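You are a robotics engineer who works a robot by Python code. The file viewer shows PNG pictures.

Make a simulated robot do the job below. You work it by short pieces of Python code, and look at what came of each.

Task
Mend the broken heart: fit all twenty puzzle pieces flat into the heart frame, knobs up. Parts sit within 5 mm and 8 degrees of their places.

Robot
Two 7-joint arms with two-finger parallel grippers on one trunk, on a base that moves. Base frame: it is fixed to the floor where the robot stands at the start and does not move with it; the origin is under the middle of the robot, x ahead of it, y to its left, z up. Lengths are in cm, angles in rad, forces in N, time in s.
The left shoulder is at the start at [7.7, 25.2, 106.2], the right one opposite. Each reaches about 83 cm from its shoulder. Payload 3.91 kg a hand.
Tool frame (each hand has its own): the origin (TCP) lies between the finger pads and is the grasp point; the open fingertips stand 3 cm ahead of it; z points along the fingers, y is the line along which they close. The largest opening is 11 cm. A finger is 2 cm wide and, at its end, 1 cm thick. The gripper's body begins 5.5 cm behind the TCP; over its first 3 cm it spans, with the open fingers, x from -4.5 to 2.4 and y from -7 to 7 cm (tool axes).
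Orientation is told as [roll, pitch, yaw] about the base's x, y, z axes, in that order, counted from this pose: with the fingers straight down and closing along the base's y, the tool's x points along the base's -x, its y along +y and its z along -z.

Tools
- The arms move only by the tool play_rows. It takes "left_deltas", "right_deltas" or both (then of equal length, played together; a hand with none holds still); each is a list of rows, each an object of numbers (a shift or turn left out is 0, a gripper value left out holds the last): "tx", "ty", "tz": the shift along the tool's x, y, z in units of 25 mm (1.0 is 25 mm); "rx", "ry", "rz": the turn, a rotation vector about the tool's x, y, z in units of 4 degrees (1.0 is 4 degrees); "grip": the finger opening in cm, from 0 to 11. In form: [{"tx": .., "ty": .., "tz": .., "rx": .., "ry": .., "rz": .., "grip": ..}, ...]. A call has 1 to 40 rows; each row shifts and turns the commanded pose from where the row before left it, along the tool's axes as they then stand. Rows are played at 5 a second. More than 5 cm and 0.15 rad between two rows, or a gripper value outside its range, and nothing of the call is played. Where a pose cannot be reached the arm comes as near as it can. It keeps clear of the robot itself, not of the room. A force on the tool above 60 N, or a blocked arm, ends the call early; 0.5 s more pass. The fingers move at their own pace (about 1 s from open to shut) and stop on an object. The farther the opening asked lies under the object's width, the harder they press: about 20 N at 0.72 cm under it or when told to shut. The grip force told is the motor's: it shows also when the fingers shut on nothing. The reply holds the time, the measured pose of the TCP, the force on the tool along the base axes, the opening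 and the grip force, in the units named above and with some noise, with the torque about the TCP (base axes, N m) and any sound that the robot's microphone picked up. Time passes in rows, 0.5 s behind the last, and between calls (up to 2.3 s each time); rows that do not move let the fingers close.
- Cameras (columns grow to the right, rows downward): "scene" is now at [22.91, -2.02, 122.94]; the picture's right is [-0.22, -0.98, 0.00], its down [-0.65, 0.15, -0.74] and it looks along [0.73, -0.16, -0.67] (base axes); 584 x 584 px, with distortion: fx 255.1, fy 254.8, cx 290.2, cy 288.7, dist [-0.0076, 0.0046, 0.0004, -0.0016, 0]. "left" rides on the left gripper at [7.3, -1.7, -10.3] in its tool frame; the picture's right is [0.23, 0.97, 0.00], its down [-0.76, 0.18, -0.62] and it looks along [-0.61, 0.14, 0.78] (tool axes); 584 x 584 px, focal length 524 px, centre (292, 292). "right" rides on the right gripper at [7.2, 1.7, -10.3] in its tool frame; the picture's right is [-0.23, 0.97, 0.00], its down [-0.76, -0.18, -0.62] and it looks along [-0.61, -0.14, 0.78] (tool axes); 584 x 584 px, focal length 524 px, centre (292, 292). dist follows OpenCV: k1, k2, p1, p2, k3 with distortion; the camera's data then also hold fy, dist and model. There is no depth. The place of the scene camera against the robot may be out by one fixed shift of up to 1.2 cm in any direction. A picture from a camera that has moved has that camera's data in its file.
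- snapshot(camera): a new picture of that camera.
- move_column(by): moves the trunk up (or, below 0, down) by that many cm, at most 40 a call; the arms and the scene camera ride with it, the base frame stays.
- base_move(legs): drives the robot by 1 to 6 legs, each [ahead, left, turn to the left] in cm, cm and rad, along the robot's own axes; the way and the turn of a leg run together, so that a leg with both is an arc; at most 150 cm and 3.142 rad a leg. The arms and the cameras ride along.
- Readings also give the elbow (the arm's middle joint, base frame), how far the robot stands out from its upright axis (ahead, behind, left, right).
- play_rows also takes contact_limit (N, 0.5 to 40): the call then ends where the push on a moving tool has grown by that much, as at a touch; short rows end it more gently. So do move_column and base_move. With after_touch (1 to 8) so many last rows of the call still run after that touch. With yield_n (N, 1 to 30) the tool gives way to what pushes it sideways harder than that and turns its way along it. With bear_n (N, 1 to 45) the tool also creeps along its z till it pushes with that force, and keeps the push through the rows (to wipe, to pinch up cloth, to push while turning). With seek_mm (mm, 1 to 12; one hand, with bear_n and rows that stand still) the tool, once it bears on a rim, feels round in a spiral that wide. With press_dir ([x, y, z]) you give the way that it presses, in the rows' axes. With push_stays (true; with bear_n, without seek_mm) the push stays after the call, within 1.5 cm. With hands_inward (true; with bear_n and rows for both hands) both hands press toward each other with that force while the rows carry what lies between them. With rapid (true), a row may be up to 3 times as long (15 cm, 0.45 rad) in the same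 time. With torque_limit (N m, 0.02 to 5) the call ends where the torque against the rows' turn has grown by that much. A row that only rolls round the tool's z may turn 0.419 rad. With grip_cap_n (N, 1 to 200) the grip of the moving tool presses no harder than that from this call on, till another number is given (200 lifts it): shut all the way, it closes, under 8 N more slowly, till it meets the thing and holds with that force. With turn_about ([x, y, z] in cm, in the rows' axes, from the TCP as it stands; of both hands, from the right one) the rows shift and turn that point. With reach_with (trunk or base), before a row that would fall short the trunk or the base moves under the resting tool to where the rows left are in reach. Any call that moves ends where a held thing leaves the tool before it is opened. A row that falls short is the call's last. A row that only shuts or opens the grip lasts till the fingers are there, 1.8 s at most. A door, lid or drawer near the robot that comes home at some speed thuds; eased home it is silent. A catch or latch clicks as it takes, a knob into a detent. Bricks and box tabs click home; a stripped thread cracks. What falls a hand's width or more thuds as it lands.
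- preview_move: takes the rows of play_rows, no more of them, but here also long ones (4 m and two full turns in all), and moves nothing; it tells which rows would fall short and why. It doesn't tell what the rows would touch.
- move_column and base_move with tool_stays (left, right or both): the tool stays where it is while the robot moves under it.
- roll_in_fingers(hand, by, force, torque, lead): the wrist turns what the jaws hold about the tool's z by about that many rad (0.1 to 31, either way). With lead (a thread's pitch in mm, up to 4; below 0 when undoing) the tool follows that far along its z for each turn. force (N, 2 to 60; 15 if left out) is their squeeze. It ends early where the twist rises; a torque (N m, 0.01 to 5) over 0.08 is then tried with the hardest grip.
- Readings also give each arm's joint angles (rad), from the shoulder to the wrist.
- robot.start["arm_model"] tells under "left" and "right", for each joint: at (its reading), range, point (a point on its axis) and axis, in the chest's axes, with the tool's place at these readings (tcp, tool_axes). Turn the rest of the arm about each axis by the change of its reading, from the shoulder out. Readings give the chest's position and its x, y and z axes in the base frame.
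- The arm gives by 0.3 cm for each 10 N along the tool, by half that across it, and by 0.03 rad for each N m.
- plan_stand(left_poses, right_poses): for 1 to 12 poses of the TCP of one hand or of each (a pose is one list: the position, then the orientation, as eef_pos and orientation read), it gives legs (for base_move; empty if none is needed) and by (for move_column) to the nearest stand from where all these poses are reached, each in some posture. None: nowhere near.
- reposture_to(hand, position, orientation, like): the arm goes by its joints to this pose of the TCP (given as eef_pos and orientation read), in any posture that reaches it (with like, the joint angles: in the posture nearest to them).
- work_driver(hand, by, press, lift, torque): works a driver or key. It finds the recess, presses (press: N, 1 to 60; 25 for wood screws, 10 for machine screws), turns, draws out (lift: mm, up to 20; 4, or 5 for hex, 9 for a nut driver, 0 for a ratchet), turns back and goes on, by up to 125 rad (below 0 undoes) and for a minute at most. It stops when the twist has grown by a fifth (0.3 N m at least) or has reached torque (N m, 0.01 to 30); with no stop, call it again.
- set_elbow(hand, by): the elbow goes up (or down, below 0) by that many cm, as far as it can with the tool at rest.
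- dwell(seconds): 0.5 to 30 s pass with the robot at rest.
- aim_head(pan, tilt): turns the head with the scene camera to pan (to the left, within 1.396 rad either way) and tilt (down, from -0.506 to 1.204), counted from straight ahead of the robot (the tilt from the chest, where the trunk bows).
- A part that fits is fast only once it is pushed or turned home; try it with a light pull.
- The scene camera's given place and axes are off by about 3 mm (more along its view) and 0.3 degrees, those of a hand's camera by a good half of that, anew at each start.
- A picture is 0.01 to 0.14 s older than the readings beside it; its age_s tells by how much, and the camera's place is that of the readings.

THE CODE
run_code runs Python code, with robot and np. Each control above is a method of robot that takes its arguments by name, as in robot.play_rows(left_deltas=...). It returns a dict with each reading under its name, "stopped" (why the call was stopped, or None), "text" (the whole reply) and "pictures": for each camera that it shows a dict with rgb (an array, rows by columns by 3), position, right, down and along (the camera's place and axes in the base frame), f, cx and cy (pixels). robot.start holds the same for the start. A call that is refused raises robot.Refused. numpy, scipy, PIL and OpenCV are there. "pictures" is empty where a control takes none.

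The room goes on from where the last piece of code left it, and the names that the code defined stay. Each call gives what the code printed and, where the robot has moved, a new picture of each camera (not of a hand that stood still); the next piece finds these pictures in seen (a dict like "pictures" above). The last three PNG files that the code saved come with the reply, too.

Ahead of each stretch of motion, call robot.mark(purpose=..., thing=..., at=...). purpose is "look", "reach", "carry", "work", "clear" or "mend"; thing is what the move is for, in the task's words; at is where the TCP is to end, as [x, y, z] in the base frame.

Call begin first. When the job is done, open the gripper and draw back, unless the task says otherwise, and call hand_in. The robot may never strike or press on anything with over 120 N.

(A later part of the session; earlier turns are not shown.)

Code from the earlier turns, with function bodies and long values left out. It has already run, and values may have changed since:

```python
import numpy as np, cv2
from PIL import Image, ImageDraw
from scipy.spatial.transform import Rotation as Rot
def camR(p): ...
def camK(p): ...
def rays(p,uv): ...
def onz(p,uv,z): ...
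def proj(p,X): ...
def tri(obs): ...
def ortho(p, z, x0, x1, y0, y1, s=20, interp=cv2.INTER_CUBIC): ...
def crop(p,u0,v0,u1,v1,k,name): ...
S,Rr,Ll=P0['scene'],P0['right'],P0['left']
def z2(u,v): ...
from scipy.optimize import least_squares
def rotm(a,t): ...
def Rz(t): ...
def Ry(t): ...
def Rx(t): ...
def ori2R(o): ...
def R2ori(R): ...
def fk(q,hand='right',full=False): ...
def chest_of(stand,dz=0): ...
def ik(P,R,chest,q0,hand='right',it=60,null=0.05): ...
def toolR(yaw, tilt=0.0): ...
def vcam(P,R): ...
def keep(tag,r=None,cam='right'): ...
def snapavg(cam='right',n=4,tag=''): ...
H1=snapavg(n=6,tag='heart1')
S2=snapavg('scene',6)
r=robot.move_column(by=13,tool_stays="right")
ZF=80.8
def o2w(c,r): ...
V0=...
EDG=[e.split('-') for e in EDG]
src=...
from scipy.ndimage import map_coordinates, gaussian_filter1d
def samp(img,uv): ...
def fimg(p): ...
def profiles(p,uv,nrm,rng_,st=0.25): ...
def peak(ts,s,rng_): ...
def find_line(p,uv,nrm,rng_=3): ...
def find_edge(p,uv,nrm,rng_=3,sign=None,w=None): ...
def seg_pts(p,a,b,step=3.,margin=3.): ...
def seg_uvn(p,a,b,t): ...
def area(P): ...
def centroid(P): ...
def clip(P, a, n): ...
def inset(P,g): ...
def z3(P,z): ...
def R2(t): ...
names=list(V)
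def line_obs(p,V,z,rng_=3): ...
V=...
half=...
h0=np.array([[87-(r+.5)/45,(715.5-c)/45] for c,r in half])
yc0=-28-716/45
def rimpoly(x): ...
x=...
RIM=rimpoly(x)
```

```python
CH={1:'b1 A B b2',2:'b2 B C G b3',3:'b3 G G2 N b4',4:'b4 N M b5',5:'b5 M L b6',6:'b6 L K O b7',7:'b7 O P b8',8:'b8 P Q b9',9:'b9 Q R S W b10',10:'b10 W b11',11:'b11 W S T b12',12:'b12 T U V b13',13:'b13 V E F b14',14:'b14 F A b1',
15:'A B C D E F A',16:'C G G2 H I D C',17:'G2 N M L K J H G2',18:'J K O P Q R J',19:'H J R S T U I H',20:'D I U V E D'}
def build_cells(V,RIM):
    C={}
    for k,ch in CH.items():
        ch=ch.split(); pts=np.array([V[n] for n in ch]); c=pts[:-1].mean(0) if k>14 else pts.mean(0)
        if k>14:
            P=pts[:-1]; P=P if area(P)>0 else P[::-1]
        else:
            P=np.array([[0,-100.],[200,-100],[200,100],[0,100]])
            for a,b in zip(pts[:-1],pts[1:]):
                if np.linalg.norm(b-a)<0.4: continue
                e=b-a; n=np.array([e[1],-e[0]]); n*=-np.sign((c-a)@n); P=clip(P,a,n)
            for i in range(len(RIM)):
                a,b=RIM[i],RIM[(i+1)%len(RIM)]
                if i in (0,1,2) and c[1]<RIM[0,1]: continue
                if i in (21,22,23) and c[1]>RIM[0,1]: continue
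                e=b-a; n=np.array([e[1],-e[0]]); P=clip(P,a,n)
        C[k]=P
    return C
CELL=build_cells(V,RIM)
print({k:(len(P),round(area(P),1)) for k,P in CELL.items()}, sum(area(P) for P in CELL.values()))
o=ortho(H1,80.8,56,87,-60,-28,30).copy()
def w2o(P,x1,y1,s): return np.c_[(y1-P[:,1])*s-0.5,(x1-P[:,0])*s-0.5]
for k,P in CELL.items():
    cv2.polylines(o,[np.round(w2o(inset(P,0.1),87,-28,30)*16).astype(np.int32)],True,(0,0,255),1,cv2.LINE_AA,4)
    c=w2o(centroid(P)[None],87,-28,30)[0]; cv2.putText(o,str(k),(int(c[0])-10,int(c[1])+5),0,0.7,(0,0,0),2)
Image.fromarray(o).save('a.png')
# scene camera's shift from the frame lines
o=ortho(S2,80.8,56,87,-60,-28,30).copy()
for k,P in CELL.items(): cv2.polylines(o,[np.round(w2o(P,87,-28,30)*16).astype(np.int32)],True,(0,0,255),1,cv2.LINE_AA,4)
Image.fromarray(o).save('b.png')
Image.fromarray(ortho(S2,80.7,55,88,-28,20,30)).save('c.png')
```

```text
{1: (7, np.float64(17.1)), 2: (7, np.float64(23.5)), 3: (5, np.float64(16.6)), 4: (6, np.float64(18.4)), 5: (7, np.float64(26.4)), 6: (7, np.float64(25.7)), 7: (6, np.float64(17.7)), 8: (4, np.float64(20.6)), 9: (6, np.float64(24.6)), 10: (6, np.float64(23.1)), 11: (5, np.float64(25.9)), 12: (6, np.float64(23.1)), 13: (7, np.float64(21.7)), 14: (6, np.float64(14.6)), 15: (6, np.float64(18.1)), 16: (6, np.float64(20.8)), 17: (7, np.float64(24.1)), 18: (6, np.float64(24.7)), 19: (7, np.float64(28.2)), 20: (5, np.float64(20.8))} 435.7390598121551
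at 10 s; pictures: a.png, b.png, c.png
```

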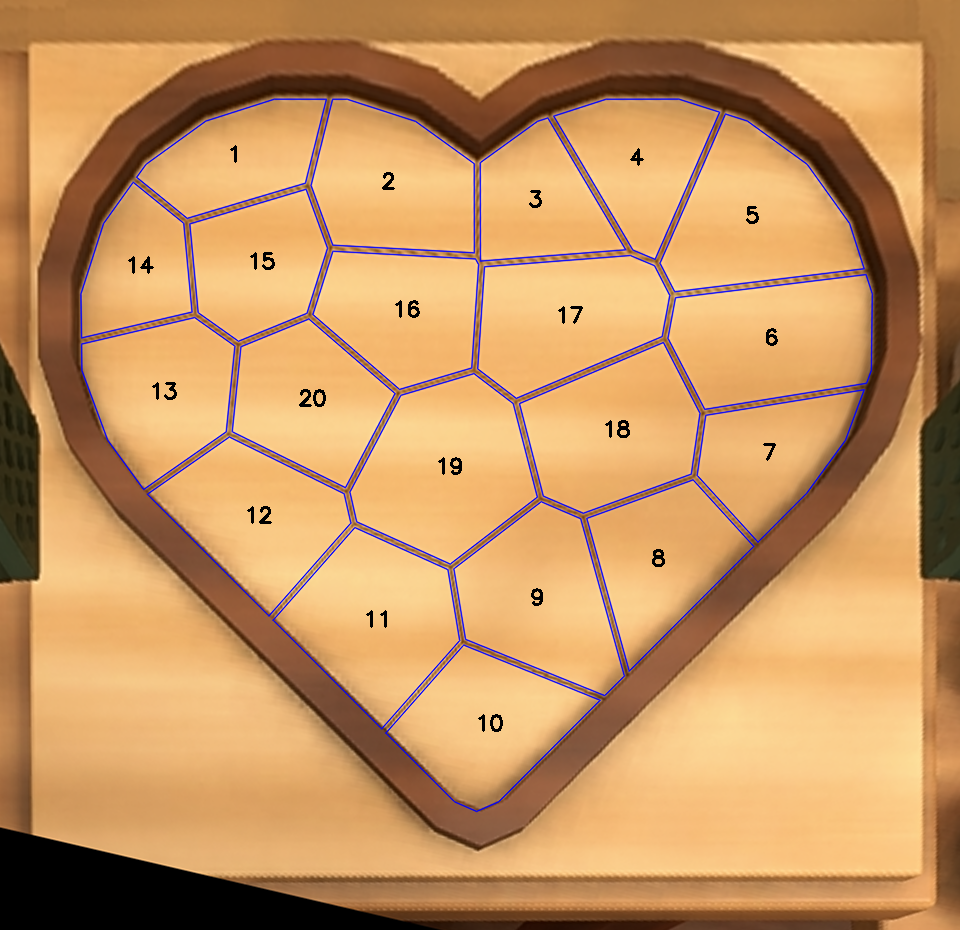

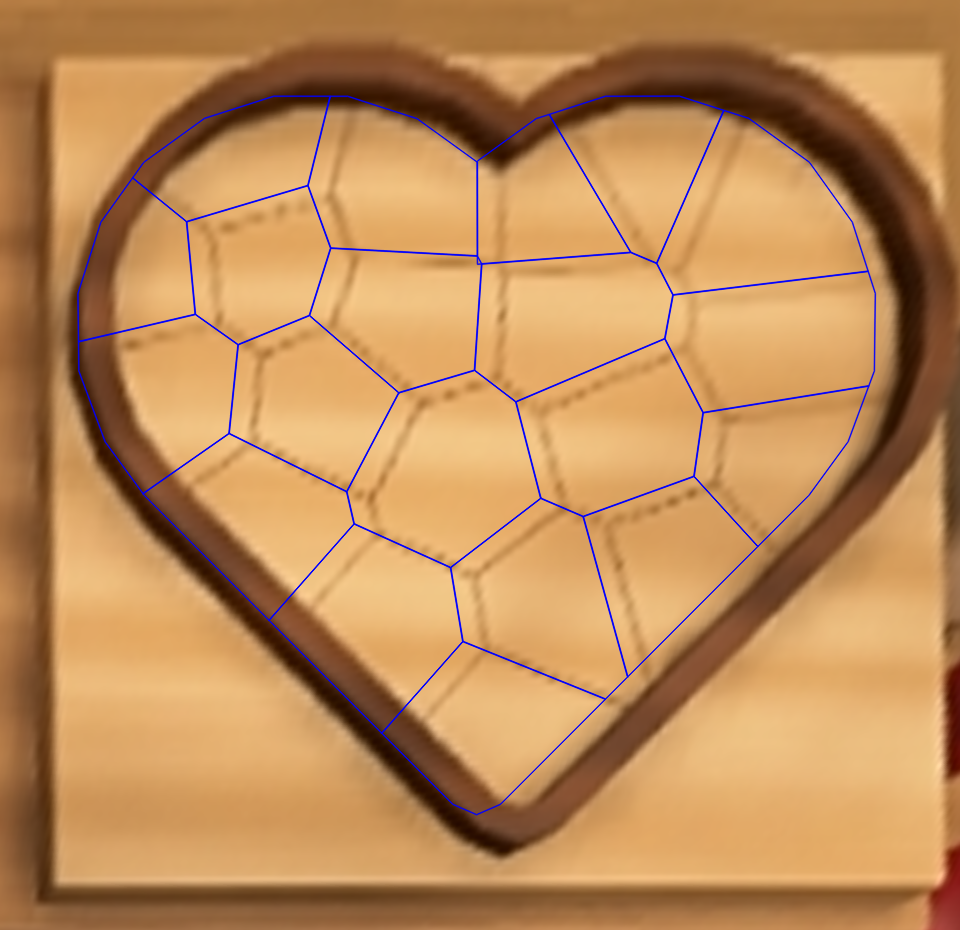

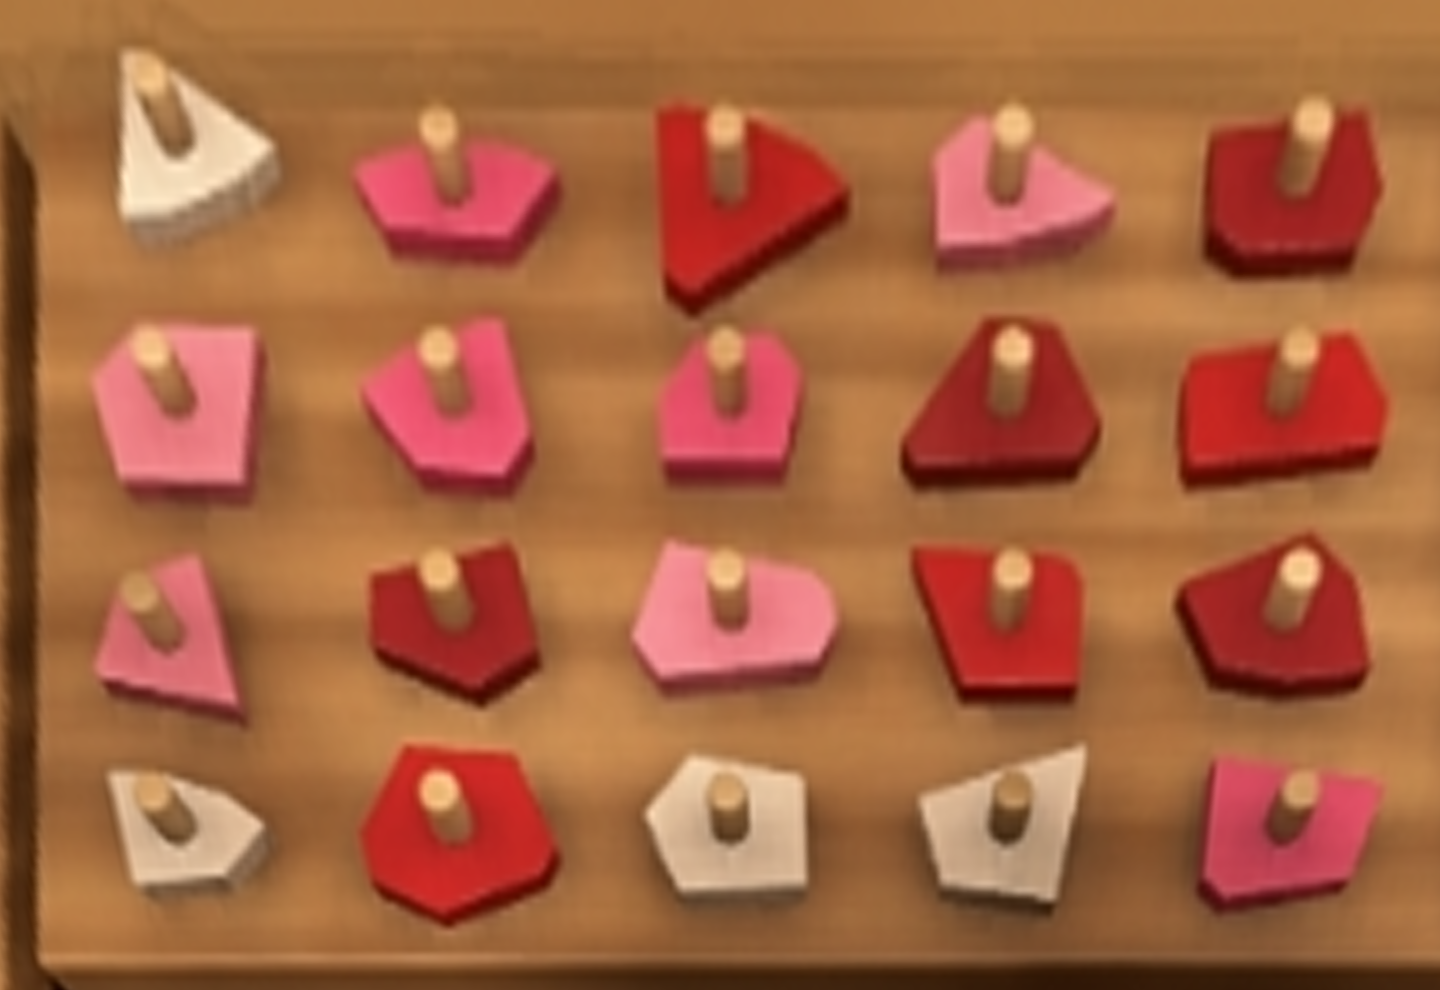

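```python
PP={41:[(124,50),(145,48),(274,150),(230,187),(123,220)],42:[(355,170),(420,143),(505,140),(556,170),(520,232),(392,230)],43:[(660,106),(735,108),(800,140),(847,185),(692,292),(668,275)],44:[(935,160),(980,118),(1112,190),(1030,233),(940,245)],45:[(1212,130),(1366,110),(1381,180),(1355,245),(1240,252),(1210,228)],
31:[(95,380),(135,325),(258,326),(243,480),(122,480)],32:[(363,388),(420,335),(500,318),(531,435),(510,477),(420,467)],33:[(662,385),(705,335),(770,333),(802,375),(785,458),(665,458)],34:[(985,318),(1050,322),(1100,415),(1080,458),(915,468),(903,445)],35:[(1188,358),(1352,333),(1387,395),(1378,442),(1183,470)],
21:[(135,580),(196,553),(238,705),(98,672)],22:[(372,577),(512,543),(537,645),(480,688),(374,640)],23:[(670,540),(810,572),(837,605),(818,660),(662,682),(635,630)],24:[(913,548),(1065,553),(1081,578),(1078,686),(960,685)],25:[(1180,590),(1308,533),(1355,580),(1368,662),(1285,682),(1213,668)],
11:[(107,772),(170,777),(220,792),(264,822),(226,872),(133,882)],12:[(405,747),(512,752),(556,845),(535,880),(447,915),(378,878),(362,830)],13:[(690,755),(804,776),(806,888),(683,890),(646,815)],14:[(920,798),(1084,745),(1056,900),(941,887)],15:[(1214,758),(1382,783),(1347,872),(1224,897),(1204,872)]}
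PW={}
for k,v in PP.items():
    P=np.array([[88-(r+.5)/30+0.25,20-(c+.5)/30+0.8] for c,r in v]); PW[k]=P if area(P)>0 else P[::-1]
print(sum(area(P) for P in PW.values()))
ang=np.deg2rad(np.arange(360)); D=np.c_[np.cos(ang),np.sin(ang)]
def supp(P): return ((P-centroid(P))@D.T).max(0)
from scipy.optimize import linear_sum_assignment
pk=list(PW); ck=list(CELL); cost=np.zeros((20,20)); rot=np.zeros((20,20)); sec=np.zeros((20,20))
for i,a in enumerate(pk):
    sa=supp(PW[a])
    for j,b in enumerate(ck):
        sb=supp(inset(CELL[b],0.1))
        e=np.array([np.sqrt(np.mean((np.roll(sa,d)-sb)**2)) for d in range(360)]); d=e.argmin()
        cost[i,j]=e[d]; rot[i,j]=(d+180)%360-180; far=np.abs((np.arange(360)-d+180)%360-180)>30; sec[i,j]=e[far].min()
ii,jj=linear_sum_assignment(cost)
MATCH={}
for i,j in zip(ii,jj):
    o=np.argsort(cost[i]); alt=[x for x in o if x!=j][0]
    MATCH[pk[i]]=(ck[j],np.deg2rad(rot[i,j]))
    print(pk[i],centroid(PW[pk[i]]),'-> cell',ck[j],centroid(CELL[ck[j]]),'rot',rot[i,j],'err %.3f'%cost[i,j],'other turn %.3f'%sec[i,j],'alt',ck[alt],'%.3f'%cost[i,alt],'area %.1f / %.1f'%(area(PW[pk[i]]),area(CELL[ck[j]])))
```

```text
393.78333333333336
41 [83.59 14.88] -> cell 4 [ 81.68 -49.33] rot 158.0 err 0.102 other turn 0.207 alt 13 0.297 area 16.9 / 18.4
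42 [82.02  5.54] -> cell 1 [ 81.77 -35.93] rot 21.0 err 0.114 other turn 0.324 alt 7 0.413 area 15.7 / 17.1
43 [81.98 -3.6 ] -> cell 5 [ 79.73 -53.21] rot -27.0 err 0.077 other turn 0.253 alt 9 0.382 area 24.0 / 26.4
44 [ 82.   -12.67] -> cell 7 [ 71.84 -53.77] rot 37.0 err 0.113 other turn 0.646 alt 3 0.352 area 14.8 / 17.7
45 [ 82.15 -22.33] -> cell 18 [ 72.61 -48.45] rot 16.0 err 0.034 other turn 0.259 alt 12 0.249 area 22.5 / 24.7
31 [74.85 14.77] -> cell 11 [ 66.27 -40.48] rot -130.0 err 0.048 other turn 0.321 alt 19 0.263 area 24.0 / 25.9
32 [74.88  5.59] -> cell 13 [ 73.88 -33.35] rot 88.0 err 0.105 other turn 0.211 alt 4 0.252 area 20.0 / 21.7
33 [74.91 -3.59] -> cell 15 [ 78.19 -36.6 ] rot -163.0 err 0.047 other turn 0.281 alt 20 0.306 area 16.4 / 18.1
34 [ 74.83 -12.76] -> cell 9 [ 66.98 -46.05] rot 101.0 err 0.068 other turn 0.506 alt 8 0.240 area 22.3 / 24.6
35 [ 74.84 -21.9 ] -> cell 6 [ 75.67 -53.83] rot 179.0 err 0.100 other turn 0.290 alt 17 0.334 area 23.6 / 25.7
21 [67.05 15.09] -> cell 3 [ 80.27 -45.98] rot 17.0 err 0.108 other turn 0.381 alt 4 0.314 area 13.6 / 16.6
22 [67.77  5.55] -> cell 16 [ 76.59 -41.43] rot -17.0 err 0.064 other turn 0.364 alt 13 0.222 area 18.2 / 20.8
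23 [67.75 -3.57] -> cell 17 [ 76.41 -46.86] rot 16.0 err 0.086 other turn 0.407 alt 12 0.213 area 22.4 / 24.1
24 [ 67.74 -12.77] -> cell 10 [ 62.8  -44.21] rot -132.0 err 0.063 other turn 0.396 alt 2 0.236 area 21.2 / 23.1
25 [ 67.75 -21.89] -> cell 2 [ 80.88 -41.08] rot 153.0 err 0.088 other turn 0.347 alt 16 0.265 area 21.1 / 23.5
11 [60.67 14.84] -> cell 14 [ 78.07 -32.54] rot 89.0 err 0.028 other turn 0.484 alt 15 0.320 area 13.0 / 14.6
12 [60.64  5.55] -> cell 19 [ 71.35 -42.85] rot -139.0 err 0.091 other turn 0.212 alt 11 0.253 area 26.0 / 28.2
13 [60.68 -3.64] -> cell 20 [ 73.63 -38.29] rot -29.0 err 0.050 other turn 0.275 alt 16 0.231 area 19.4 / 20.8
14 [ 60.63 -12.75] -> cell 8 [ 68.29 -50.08] rot -153.0 err 0.036 other turn 0.598 alt 10 0.252 area 18.8 / 20.6
15 [ 60.72 -21.94] -> cell 12 [ 69.73 -36.49] rot 143.0 err 0.101 other turn 0.512 alt 17 0.256 area 19.8 / 23.1
at 10 s; pictures: none, as the robot has not moved
```

```python
def box(x0,x1,y0,y1,z0,z1):
    c=np.array([[x,y,z] for x in(x0,x1) for y in(y0,y1) for z in(z0,z1)]); e=[(i,j) for i in range(8) for j in range(i) if bin(i^j).count('1')==1]
    return c,e
Sx=dict(S); Sx['position']=S['position']+np.array([0.25,0.8,0])
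im=cv2.resize(S['rgb'],None,fx=4,fy=4,interpolation=cv2.INTER_CUBIC)
for hand in('right','left'):
    P=np.array(robot.start[hand+'_eef_pos']); R=ori2R(robot.start[hand+'_orientation'])
    for b,col in((box(-4.5,2.4,-7,7,-8.5,-5.5),(0,255,255)),(box(-1,1,5.5,6.5,0,3),(255,255,0)),(box(-1,1,-6.5,-5.5,0,3),(255,255,0))):
        uv=(proj(Sx,P+b[0]@R.T)+0.5)*4
        for i,j in b[1]: cv2.line(im,tuple(uv[i].astype(int)),tuple(uv[j].astype(int)),col,1)
    for z,rad in((-13.5,5),(-19,6)):
        c=np.c_[rad*np.cos(ang),rad*np.sin(ang),np.full(360,z)]; cv2.polylines(im,[((proj(Sx,P+c@R.T)+.5)*4).astype(np.int32)],True,(255,0,255),1)
Image.fromarray(np.hstack([im[0:1300,0:800],im[0:1300,1600:]])).save('a.png')
L3=snapavg('left',4); S3=snapavg('scene',4)
crop(L3,20,200,160,330,8,'b.png')
```

```text
at 10 s; pictures: a.png, b.png
```

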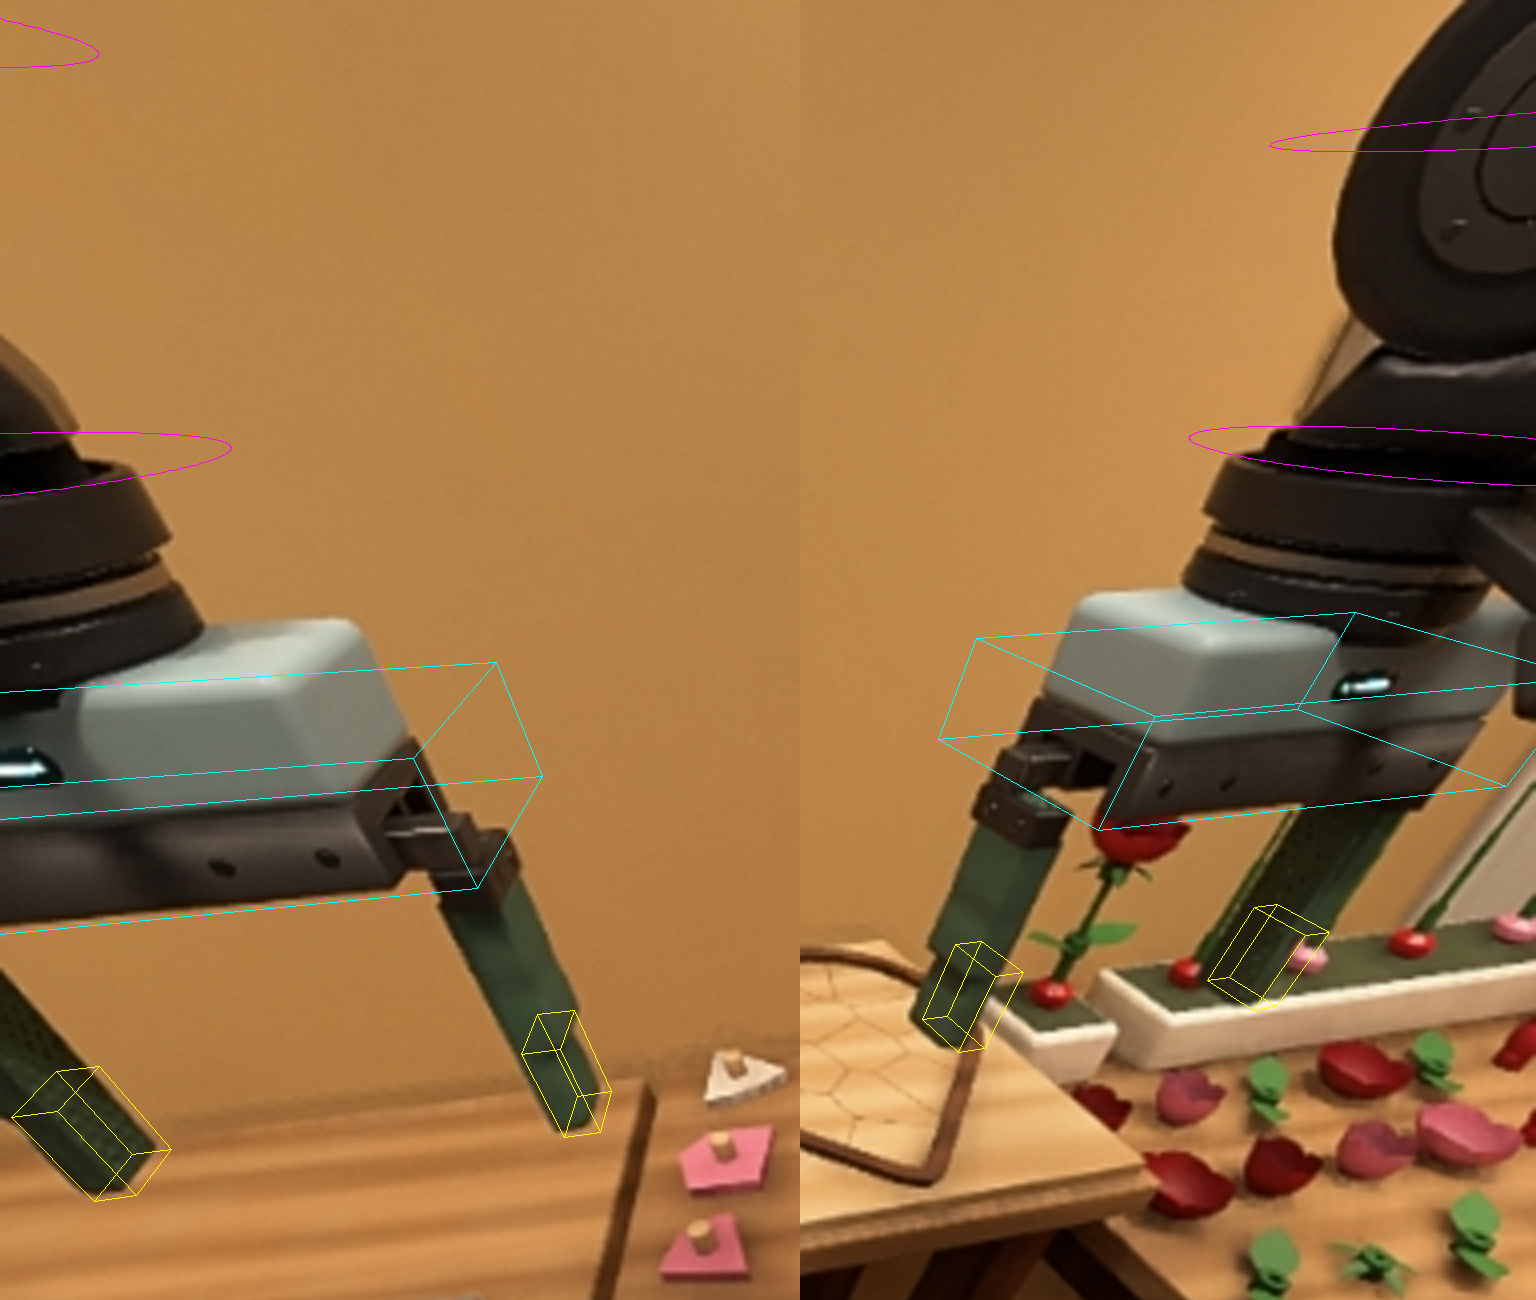

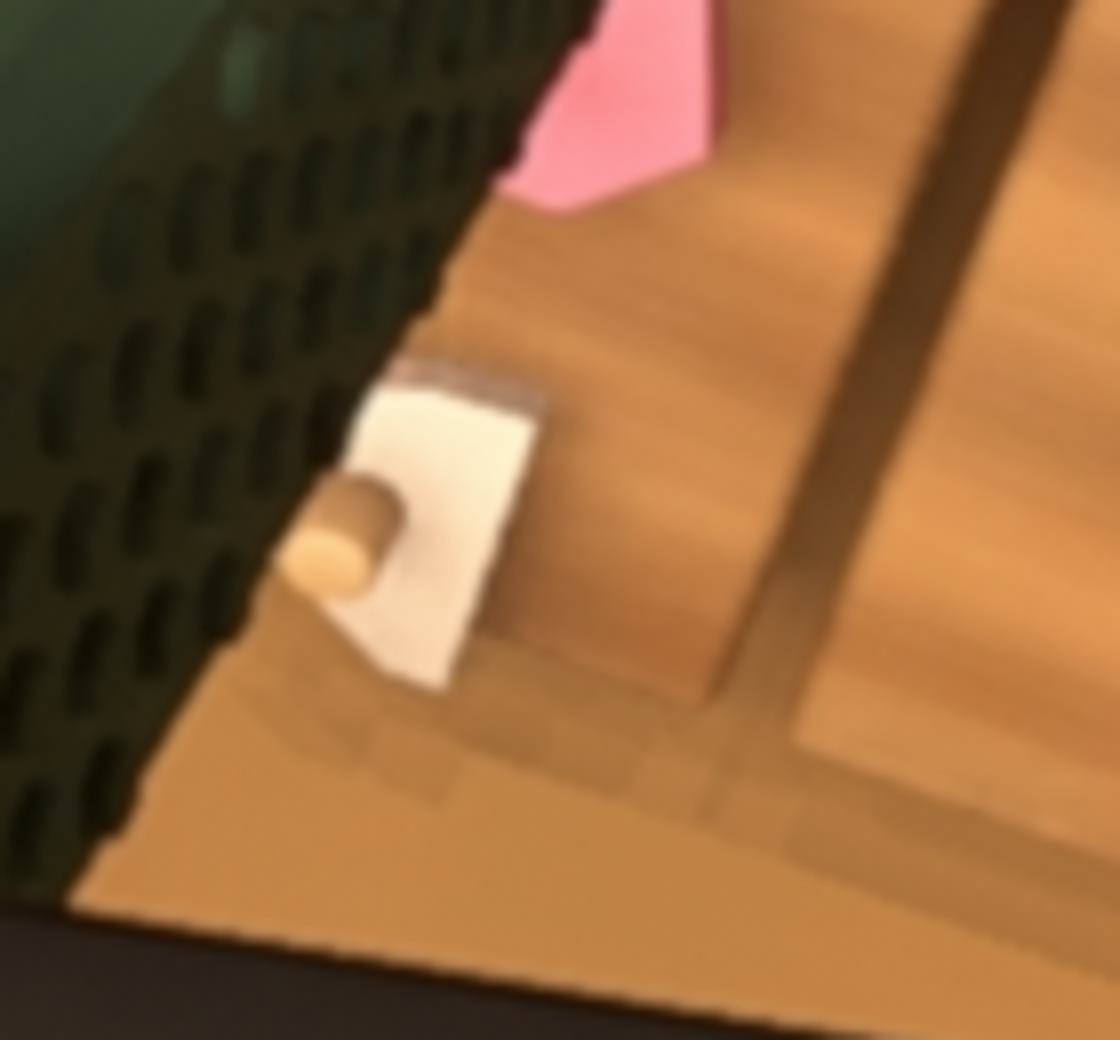

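```python
crop(Rr,220,80,584,200,4,'a.png'); crop(S2,200,250,440,310,6,'b.png')
Image.fromarray(np.vstack([np.clip(ortho(p,0,75,110,-60,20,12).astype(float)*2.2,0,255).astype(np.uint8) for p in (Rr,Sx,S2)])).save('c.png')
print(tri([(L3,(20+322/8-.5,200+565/8-.5)),(dict(S2,position=S2['position']+[.25,.8,0]),(150+232/6-.5,120+128/6-.5))]))
print(tri([(L3,(119,83)),(dict(S2,position=S2['position']+[.25,.8,0]),(150+113/6-.5,120+640/6-.5))]))
```

```text
(array([82.66, 14.57, 82.88]), [0.047, 0.047])
(array([60.23, 14.63, 82.49]), [0.195, 0.195])
at 10 s; pictures: a.png, b.png, c.png
```

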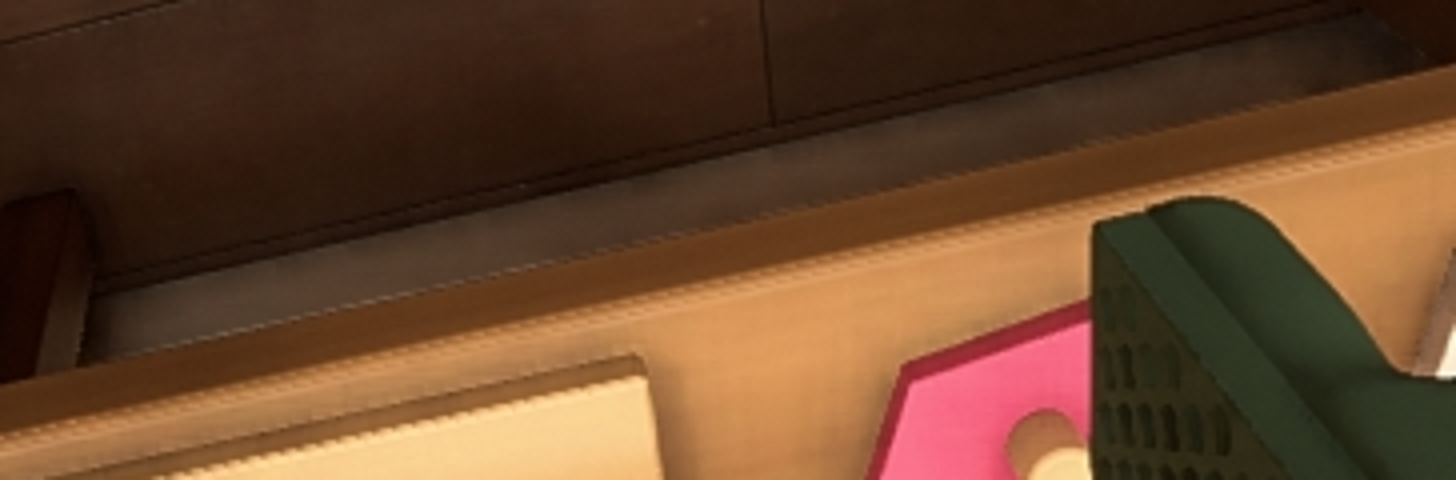

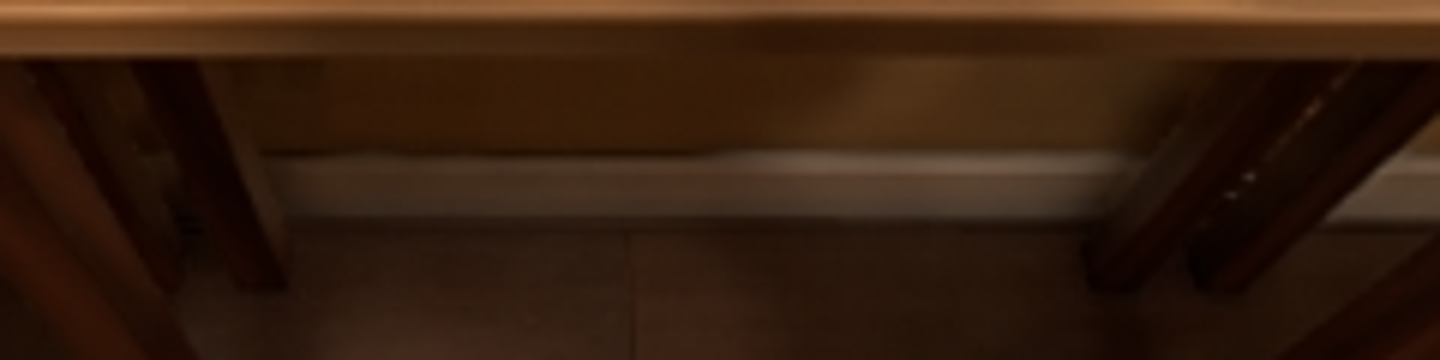

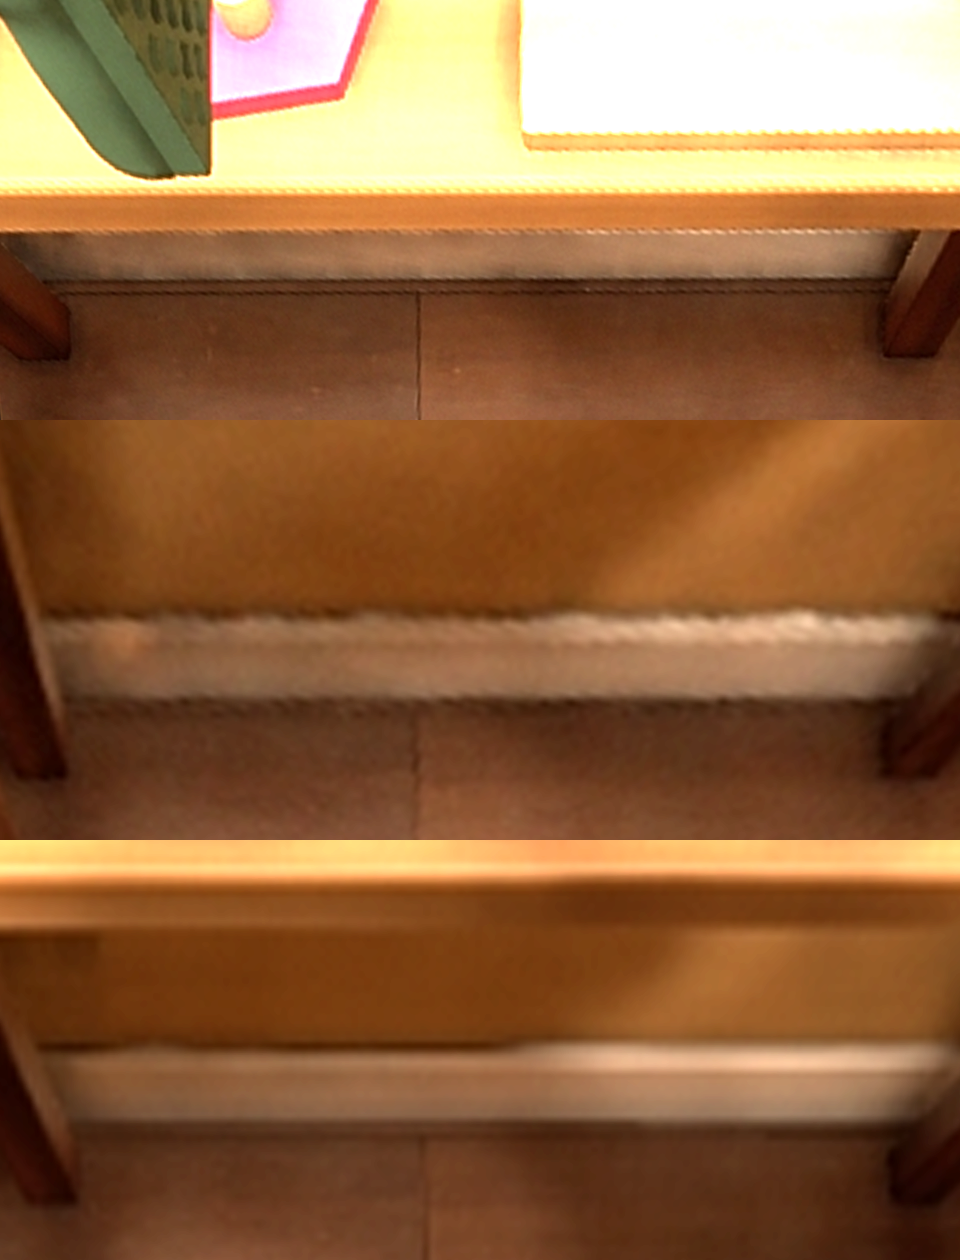

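```python
last=r
def chest_now(r): return np.array(r['chest position']),np.array(r['chest axes']).T
c,A=chest_now(r); bx,by,bh=r['robot x, y, heading']
CREL=Rz(-bh)@(c-[bx,by,0]); AREL=Rz(-bh)@A
def chest_at(s): return np.array([s[0],s[1],0])+Rz(s[2])@CREL, Rz(s[2])@AREL
WALL=88.0
def wall_clear(P,R):
    pts=np.r_[box(-4.5,2.4,-6,6,-10,-5.5)[0],box(2,10,-2,5.5,-14,-7.5)[0]]
    x=(P+pts@R.T)[:,0].max()
    x=max(x,(P+R@[0,0,-13.5])[0]+5,(P+R@[0,0,-19])[0]+6.5)
    return WALL-x
def tcp_for(knob,ztop,R):
    # pad's point 2.35 cm ahead of the TCP meets the knob's axis about 1.05 cm over the piece's top
    return np.r_[knob,ztop+1.05]-R@np.array([0,0,2.35])
qn=np.array([0.5,1.2,0.2,2.1,1.8,-1.4,1.0])
def ikm(P,R,ch,yaw):
    q,e,m=ik(P,R,ch,qn-[0,0,0,0,0,0,yaw],it=70); return q,e,m
for s in ((21.3,-8.6,.53),(22.5,-8.6,.5),(20,-8.6,.55)):
    ch=chest_at(s); out=[]
    for kn,zt,yaw,tl in [((83.2,14.7),80.7,0,.35),((74.9,14.8),80.7,1.2,0),((60.7,14.8),80.7,-.4,0),((60.7,-22),80.7,-1,0),((60.7,-12.8),80.7,1.3,0),((67.7,-22),80.7,3.1,.2),((67.7,-22),80.7,-1.6,.2),((62.8,-44),81.5,-1.1,0),((81.7,-49),81.5,0,.25),((75.7,-53.8),81.5,-1.57,0)]:
        R=toolR(yaw,tl); P=tcp_for(kn,zt,R); q,e,m=ikm(P,R,ch,yaw); out.append(f'{e:.0f}/{m:.2f}/{q[3]:.1f}/{q[6]:.1f}/{wall_clear(P,R):.0f}')
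    print(s,' '.join(out))
```

```text
(21.3, -8.6, 0.53) 0/0.51/0.9/1.3/3 0/0.54/0.9/0.1/6 0/0.53/1.4/2.2/21 0/0.14/2.4/2.5/20 0/0.26/2.3/0.5/20 0/0.50/2.0/-1.9/7 0/0.01/2.1/3.0/14 0/0.30/2.2/1.7/18 0/0.75/1.7/0.4/4 0/0.56/1.6/1.8/6
(22.5, -8.6, 0.5) 0/0.47/0.9/1.3/3 0/0.50/1.0/0.2/6 0/0.53/1.4/2.2/21 0/0.13/2.4/2.5/20 0/0.25/2.3/0.5/20 0/0.48/2.0/-1.8/7 0/0.00/2.1/3.0/14 0/0.28/2.2/1.7/18 0/0.76/1.7/0.4/4 0/0.57/1.6/1.8/6
(20, -8.6, 0.55) 0/0.52/0.8/1.3/3 0/0.56/0.9/0.1/6 0/0.53/1.4/2.2/21 0/0.17/2.3/2.5/20 0/0.27/2.2/0.4/20 0/0.53/2.0/-1.9/7 0/0.03/2.1/3.0/14 0/0.33/2.2/1.7/18 0/0.76/1.6/0.4/4 0/0.56/1.6/1.8/6
at 10 s; pictures: none, as the robot has not moved
```

```python
H2=snapavg(n=4,tag='heart2')
robot.mark(purpose="reach",thing="puzzle pieces (take the stand at the table)",at=[71.4,-27.9,105.6])
r=robot.base_move(legs=[[5.4,-2.1,0.28]]); print(r['text']); last=r
H3=snapavg(n=4,tag='v3')
```

```text
time_s: 11.9
left_eef_pos: [42.39, 32.5, 119.31]
left_orientation: [0.001, 0.0, 0.527]
left_contact_force: [-0.8, 0.6, 0.0]
left_moment: [0.04, 0.02, 0.03]
left_grip_width: 10.99
left_grasp_force: 0.0
left_joint angles: [2.032, 0.887, -1.138, 1.998, -1.255, 2.011, -1.941]
left_elbow: [19.57, 47.31, 124.35]
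right_eef_pos: [70.84, -28.32, 105.71]
right_orientation: [0.002, -0.002, 0.277]
right_contact_force: [-0.7, 0.4, -0.7]
right_moment: [0.0, -0.04, 0.02]
right_grip_width: 11.01
right_grasp_force: 0.1
right_joint angles: [0.278, 1.691, 0.134, 2.203, 1.714, -1.56, 0.89]
right_elbow: [56.02, -55.77, 124.41]
trunk travel left (down, up): [-45.9, 5.5]
robot x, y, heading: [20.17, -8.85, 0.52]
stands out: [44.3, 28.0, 56.8, 65.4]
chest position: [22.6, -7.7, 120.89]
chest axes: [[0.8178, 0.4734, -0.3273], [-0.501, 0.8655, -0.0001], [0.2832, 0.164, 0.9449]]
head pan, tilt: [0.0, 1.15]
at 12 s; pictures: scene, right, left
```

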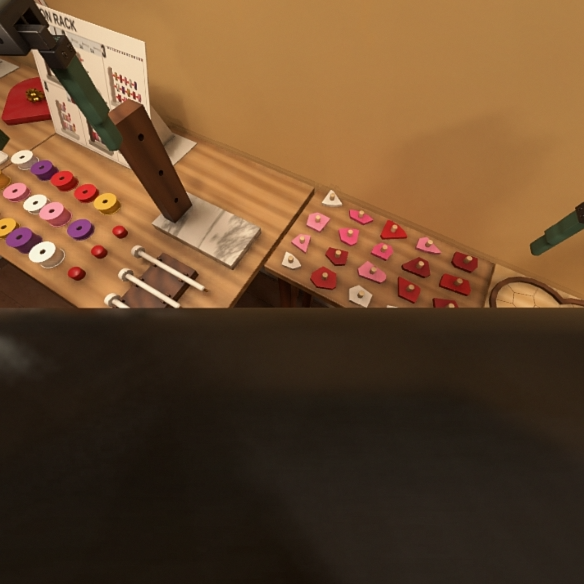

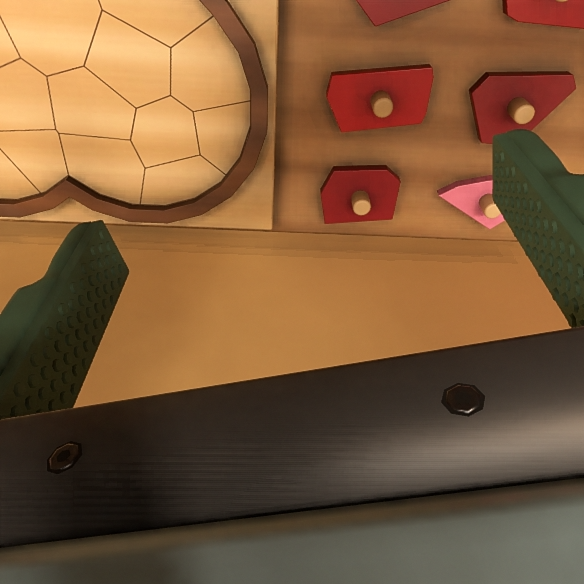

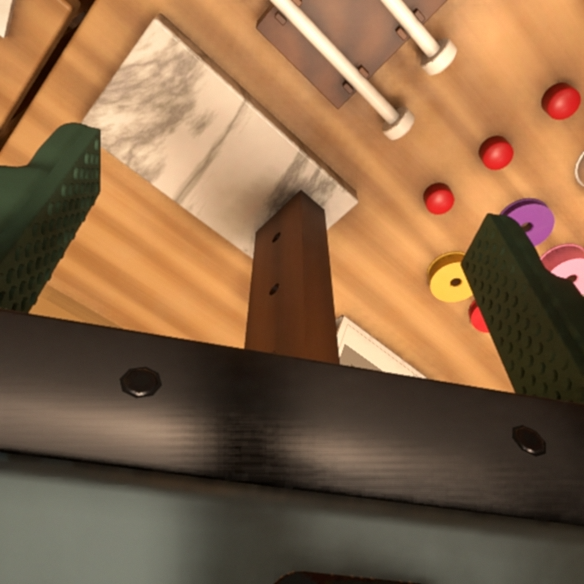

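```python
src=r'''
DELTA=np.zeros(6)
def cal(p,d=None):
    d=DELTA if d is None else d
    C=camR(p); q={k:v for k,v in p.items()}
    q['position']=np.asarray(p['position'],float)+C.T@d[:3]
    C=Rot.from_rotvec(d[3:]).as_matrix()@C
    q['right'],q['down'],q['along']=C
    return q
def hand_mask(p):
    # pixels of the fingers (green or nearly black) and the gripper's body
    im=cv2.GaussianBlur(p['rgb'],(0,0),0.8).astype(int); r,g,b=im[...,0],im[...,1],im[...,2]
    m=((g>r-6)&(r<150)).astype(np.uint8)
    v,u=np.mgrid[:584,:584]; m[v>418-u*0.158-2]=1
    m=cv2.morphologyEx(m,cv2.MORPH_OPEN,np.ones((3,3),np.uint8)); m=cv2.morphologyEx(m,cv2.MORPH_CLOSE,np.ones((9,9),np.uint8))
    return m
def free_px(p,uv,mg=5):
    if '_d' not in p: p['_d']=cv2.distanceTransform(1-hand_mask(p),cv2.DIST_L2,3)
    u=np.round(uv).astype(int); ok=(u[:,0]>4)&(u[:,0]<579)&(u[:,1]>4)&(u[:,1]<579)
    u=np.clip(u,0,583); return ok&(p['_d'][u[:,1],u[:,0]]>mg)
def front(p,X): return ((np.atleast_2d(X)-p['position'])@np.asarray(p['along'])>3).all()
'''
open('lib4.py','w').write(src); exec(src)
def line_obs(p,V,z,rng_=3,skip=None):
    obs=[]
    for a,b in EDG:
        A,B=np.r_[V[a],z],np.r_[V[b],z]
        if not front(p,[A,B]): continue
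        t=seg_pts(p,A,B,4,4.5 if not b.startswith('b') else 7)
        if len(t)==0: continue
        uv,n=seg_uvn(p,A,B,t); ok=free_px(p,uv,6)
        if skip is not None: ok&=~skip(A+t[:,None]*(B-A))
        if not ok.any(): continue
        uv,n=uv[ok],n[ok]; off,s=find_line(p,uv,n,rng_)
        obs+=[(a,b,uv[i]+off[i]*n[i],s[i]) for i in range(len(uv)) if s[i]>0.08]
    return obs
def line_res(p,obs,V,z):
    W=onz(p,[o[2] for o in obs],z)[:,:2]; A=np.array([V[o[0]] for o in obs]); e=np.array([V[o[1]] for o in obs])-A; e/=np.linalg.norm(e,axis=1,keepdims=True)
    n=np.c_[e[:,1],-e[:,0]]; return ((W-A)*n).sum(1),n,W
def frame_off(p,obs,z=None):
    d,n,W=line_res(p,obs,V,ZF if z is None else z); c=W.mean(0)
    J=np.c_[n,(W-c)[:,0]*n[:,1]-(W-c)[:,1]*n[:,0],((W-c)*n).sum(1)]
    s=least_squares(lambda x:J@x-d,np.zeros(4),loss='soft_l1',f_scale=0.01)
    return s.x,c,np.std(s.fun)
np.set_printoptions(precision=3,suppress=True,linewidth=200)
for p in (Rr,H1,H2,H3):
    ob=line_obs(p,V,ZF,4); print(len(ob),*frame_off(p,ob))
crop(H3,300,40,584,260,5,'a.png')
```

```text
120 [ 0.023 -0.035  0.002 -0.001] [ 70.489 -44.621] 0.008934531076738245
280 [-0. -0. -0. -0.] [ 73.445 -43.801] 0.004822591289415799
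280 [ 0.053 -0.167 -0.002  0.003] [ 73.478 -43.864] 0.006074529739853668
110 [-0.366 -0.012 -0.    -0.006] [ 76.49  -40.609] 0.0031958904154144895
at 12 s; pictures: a.png
```

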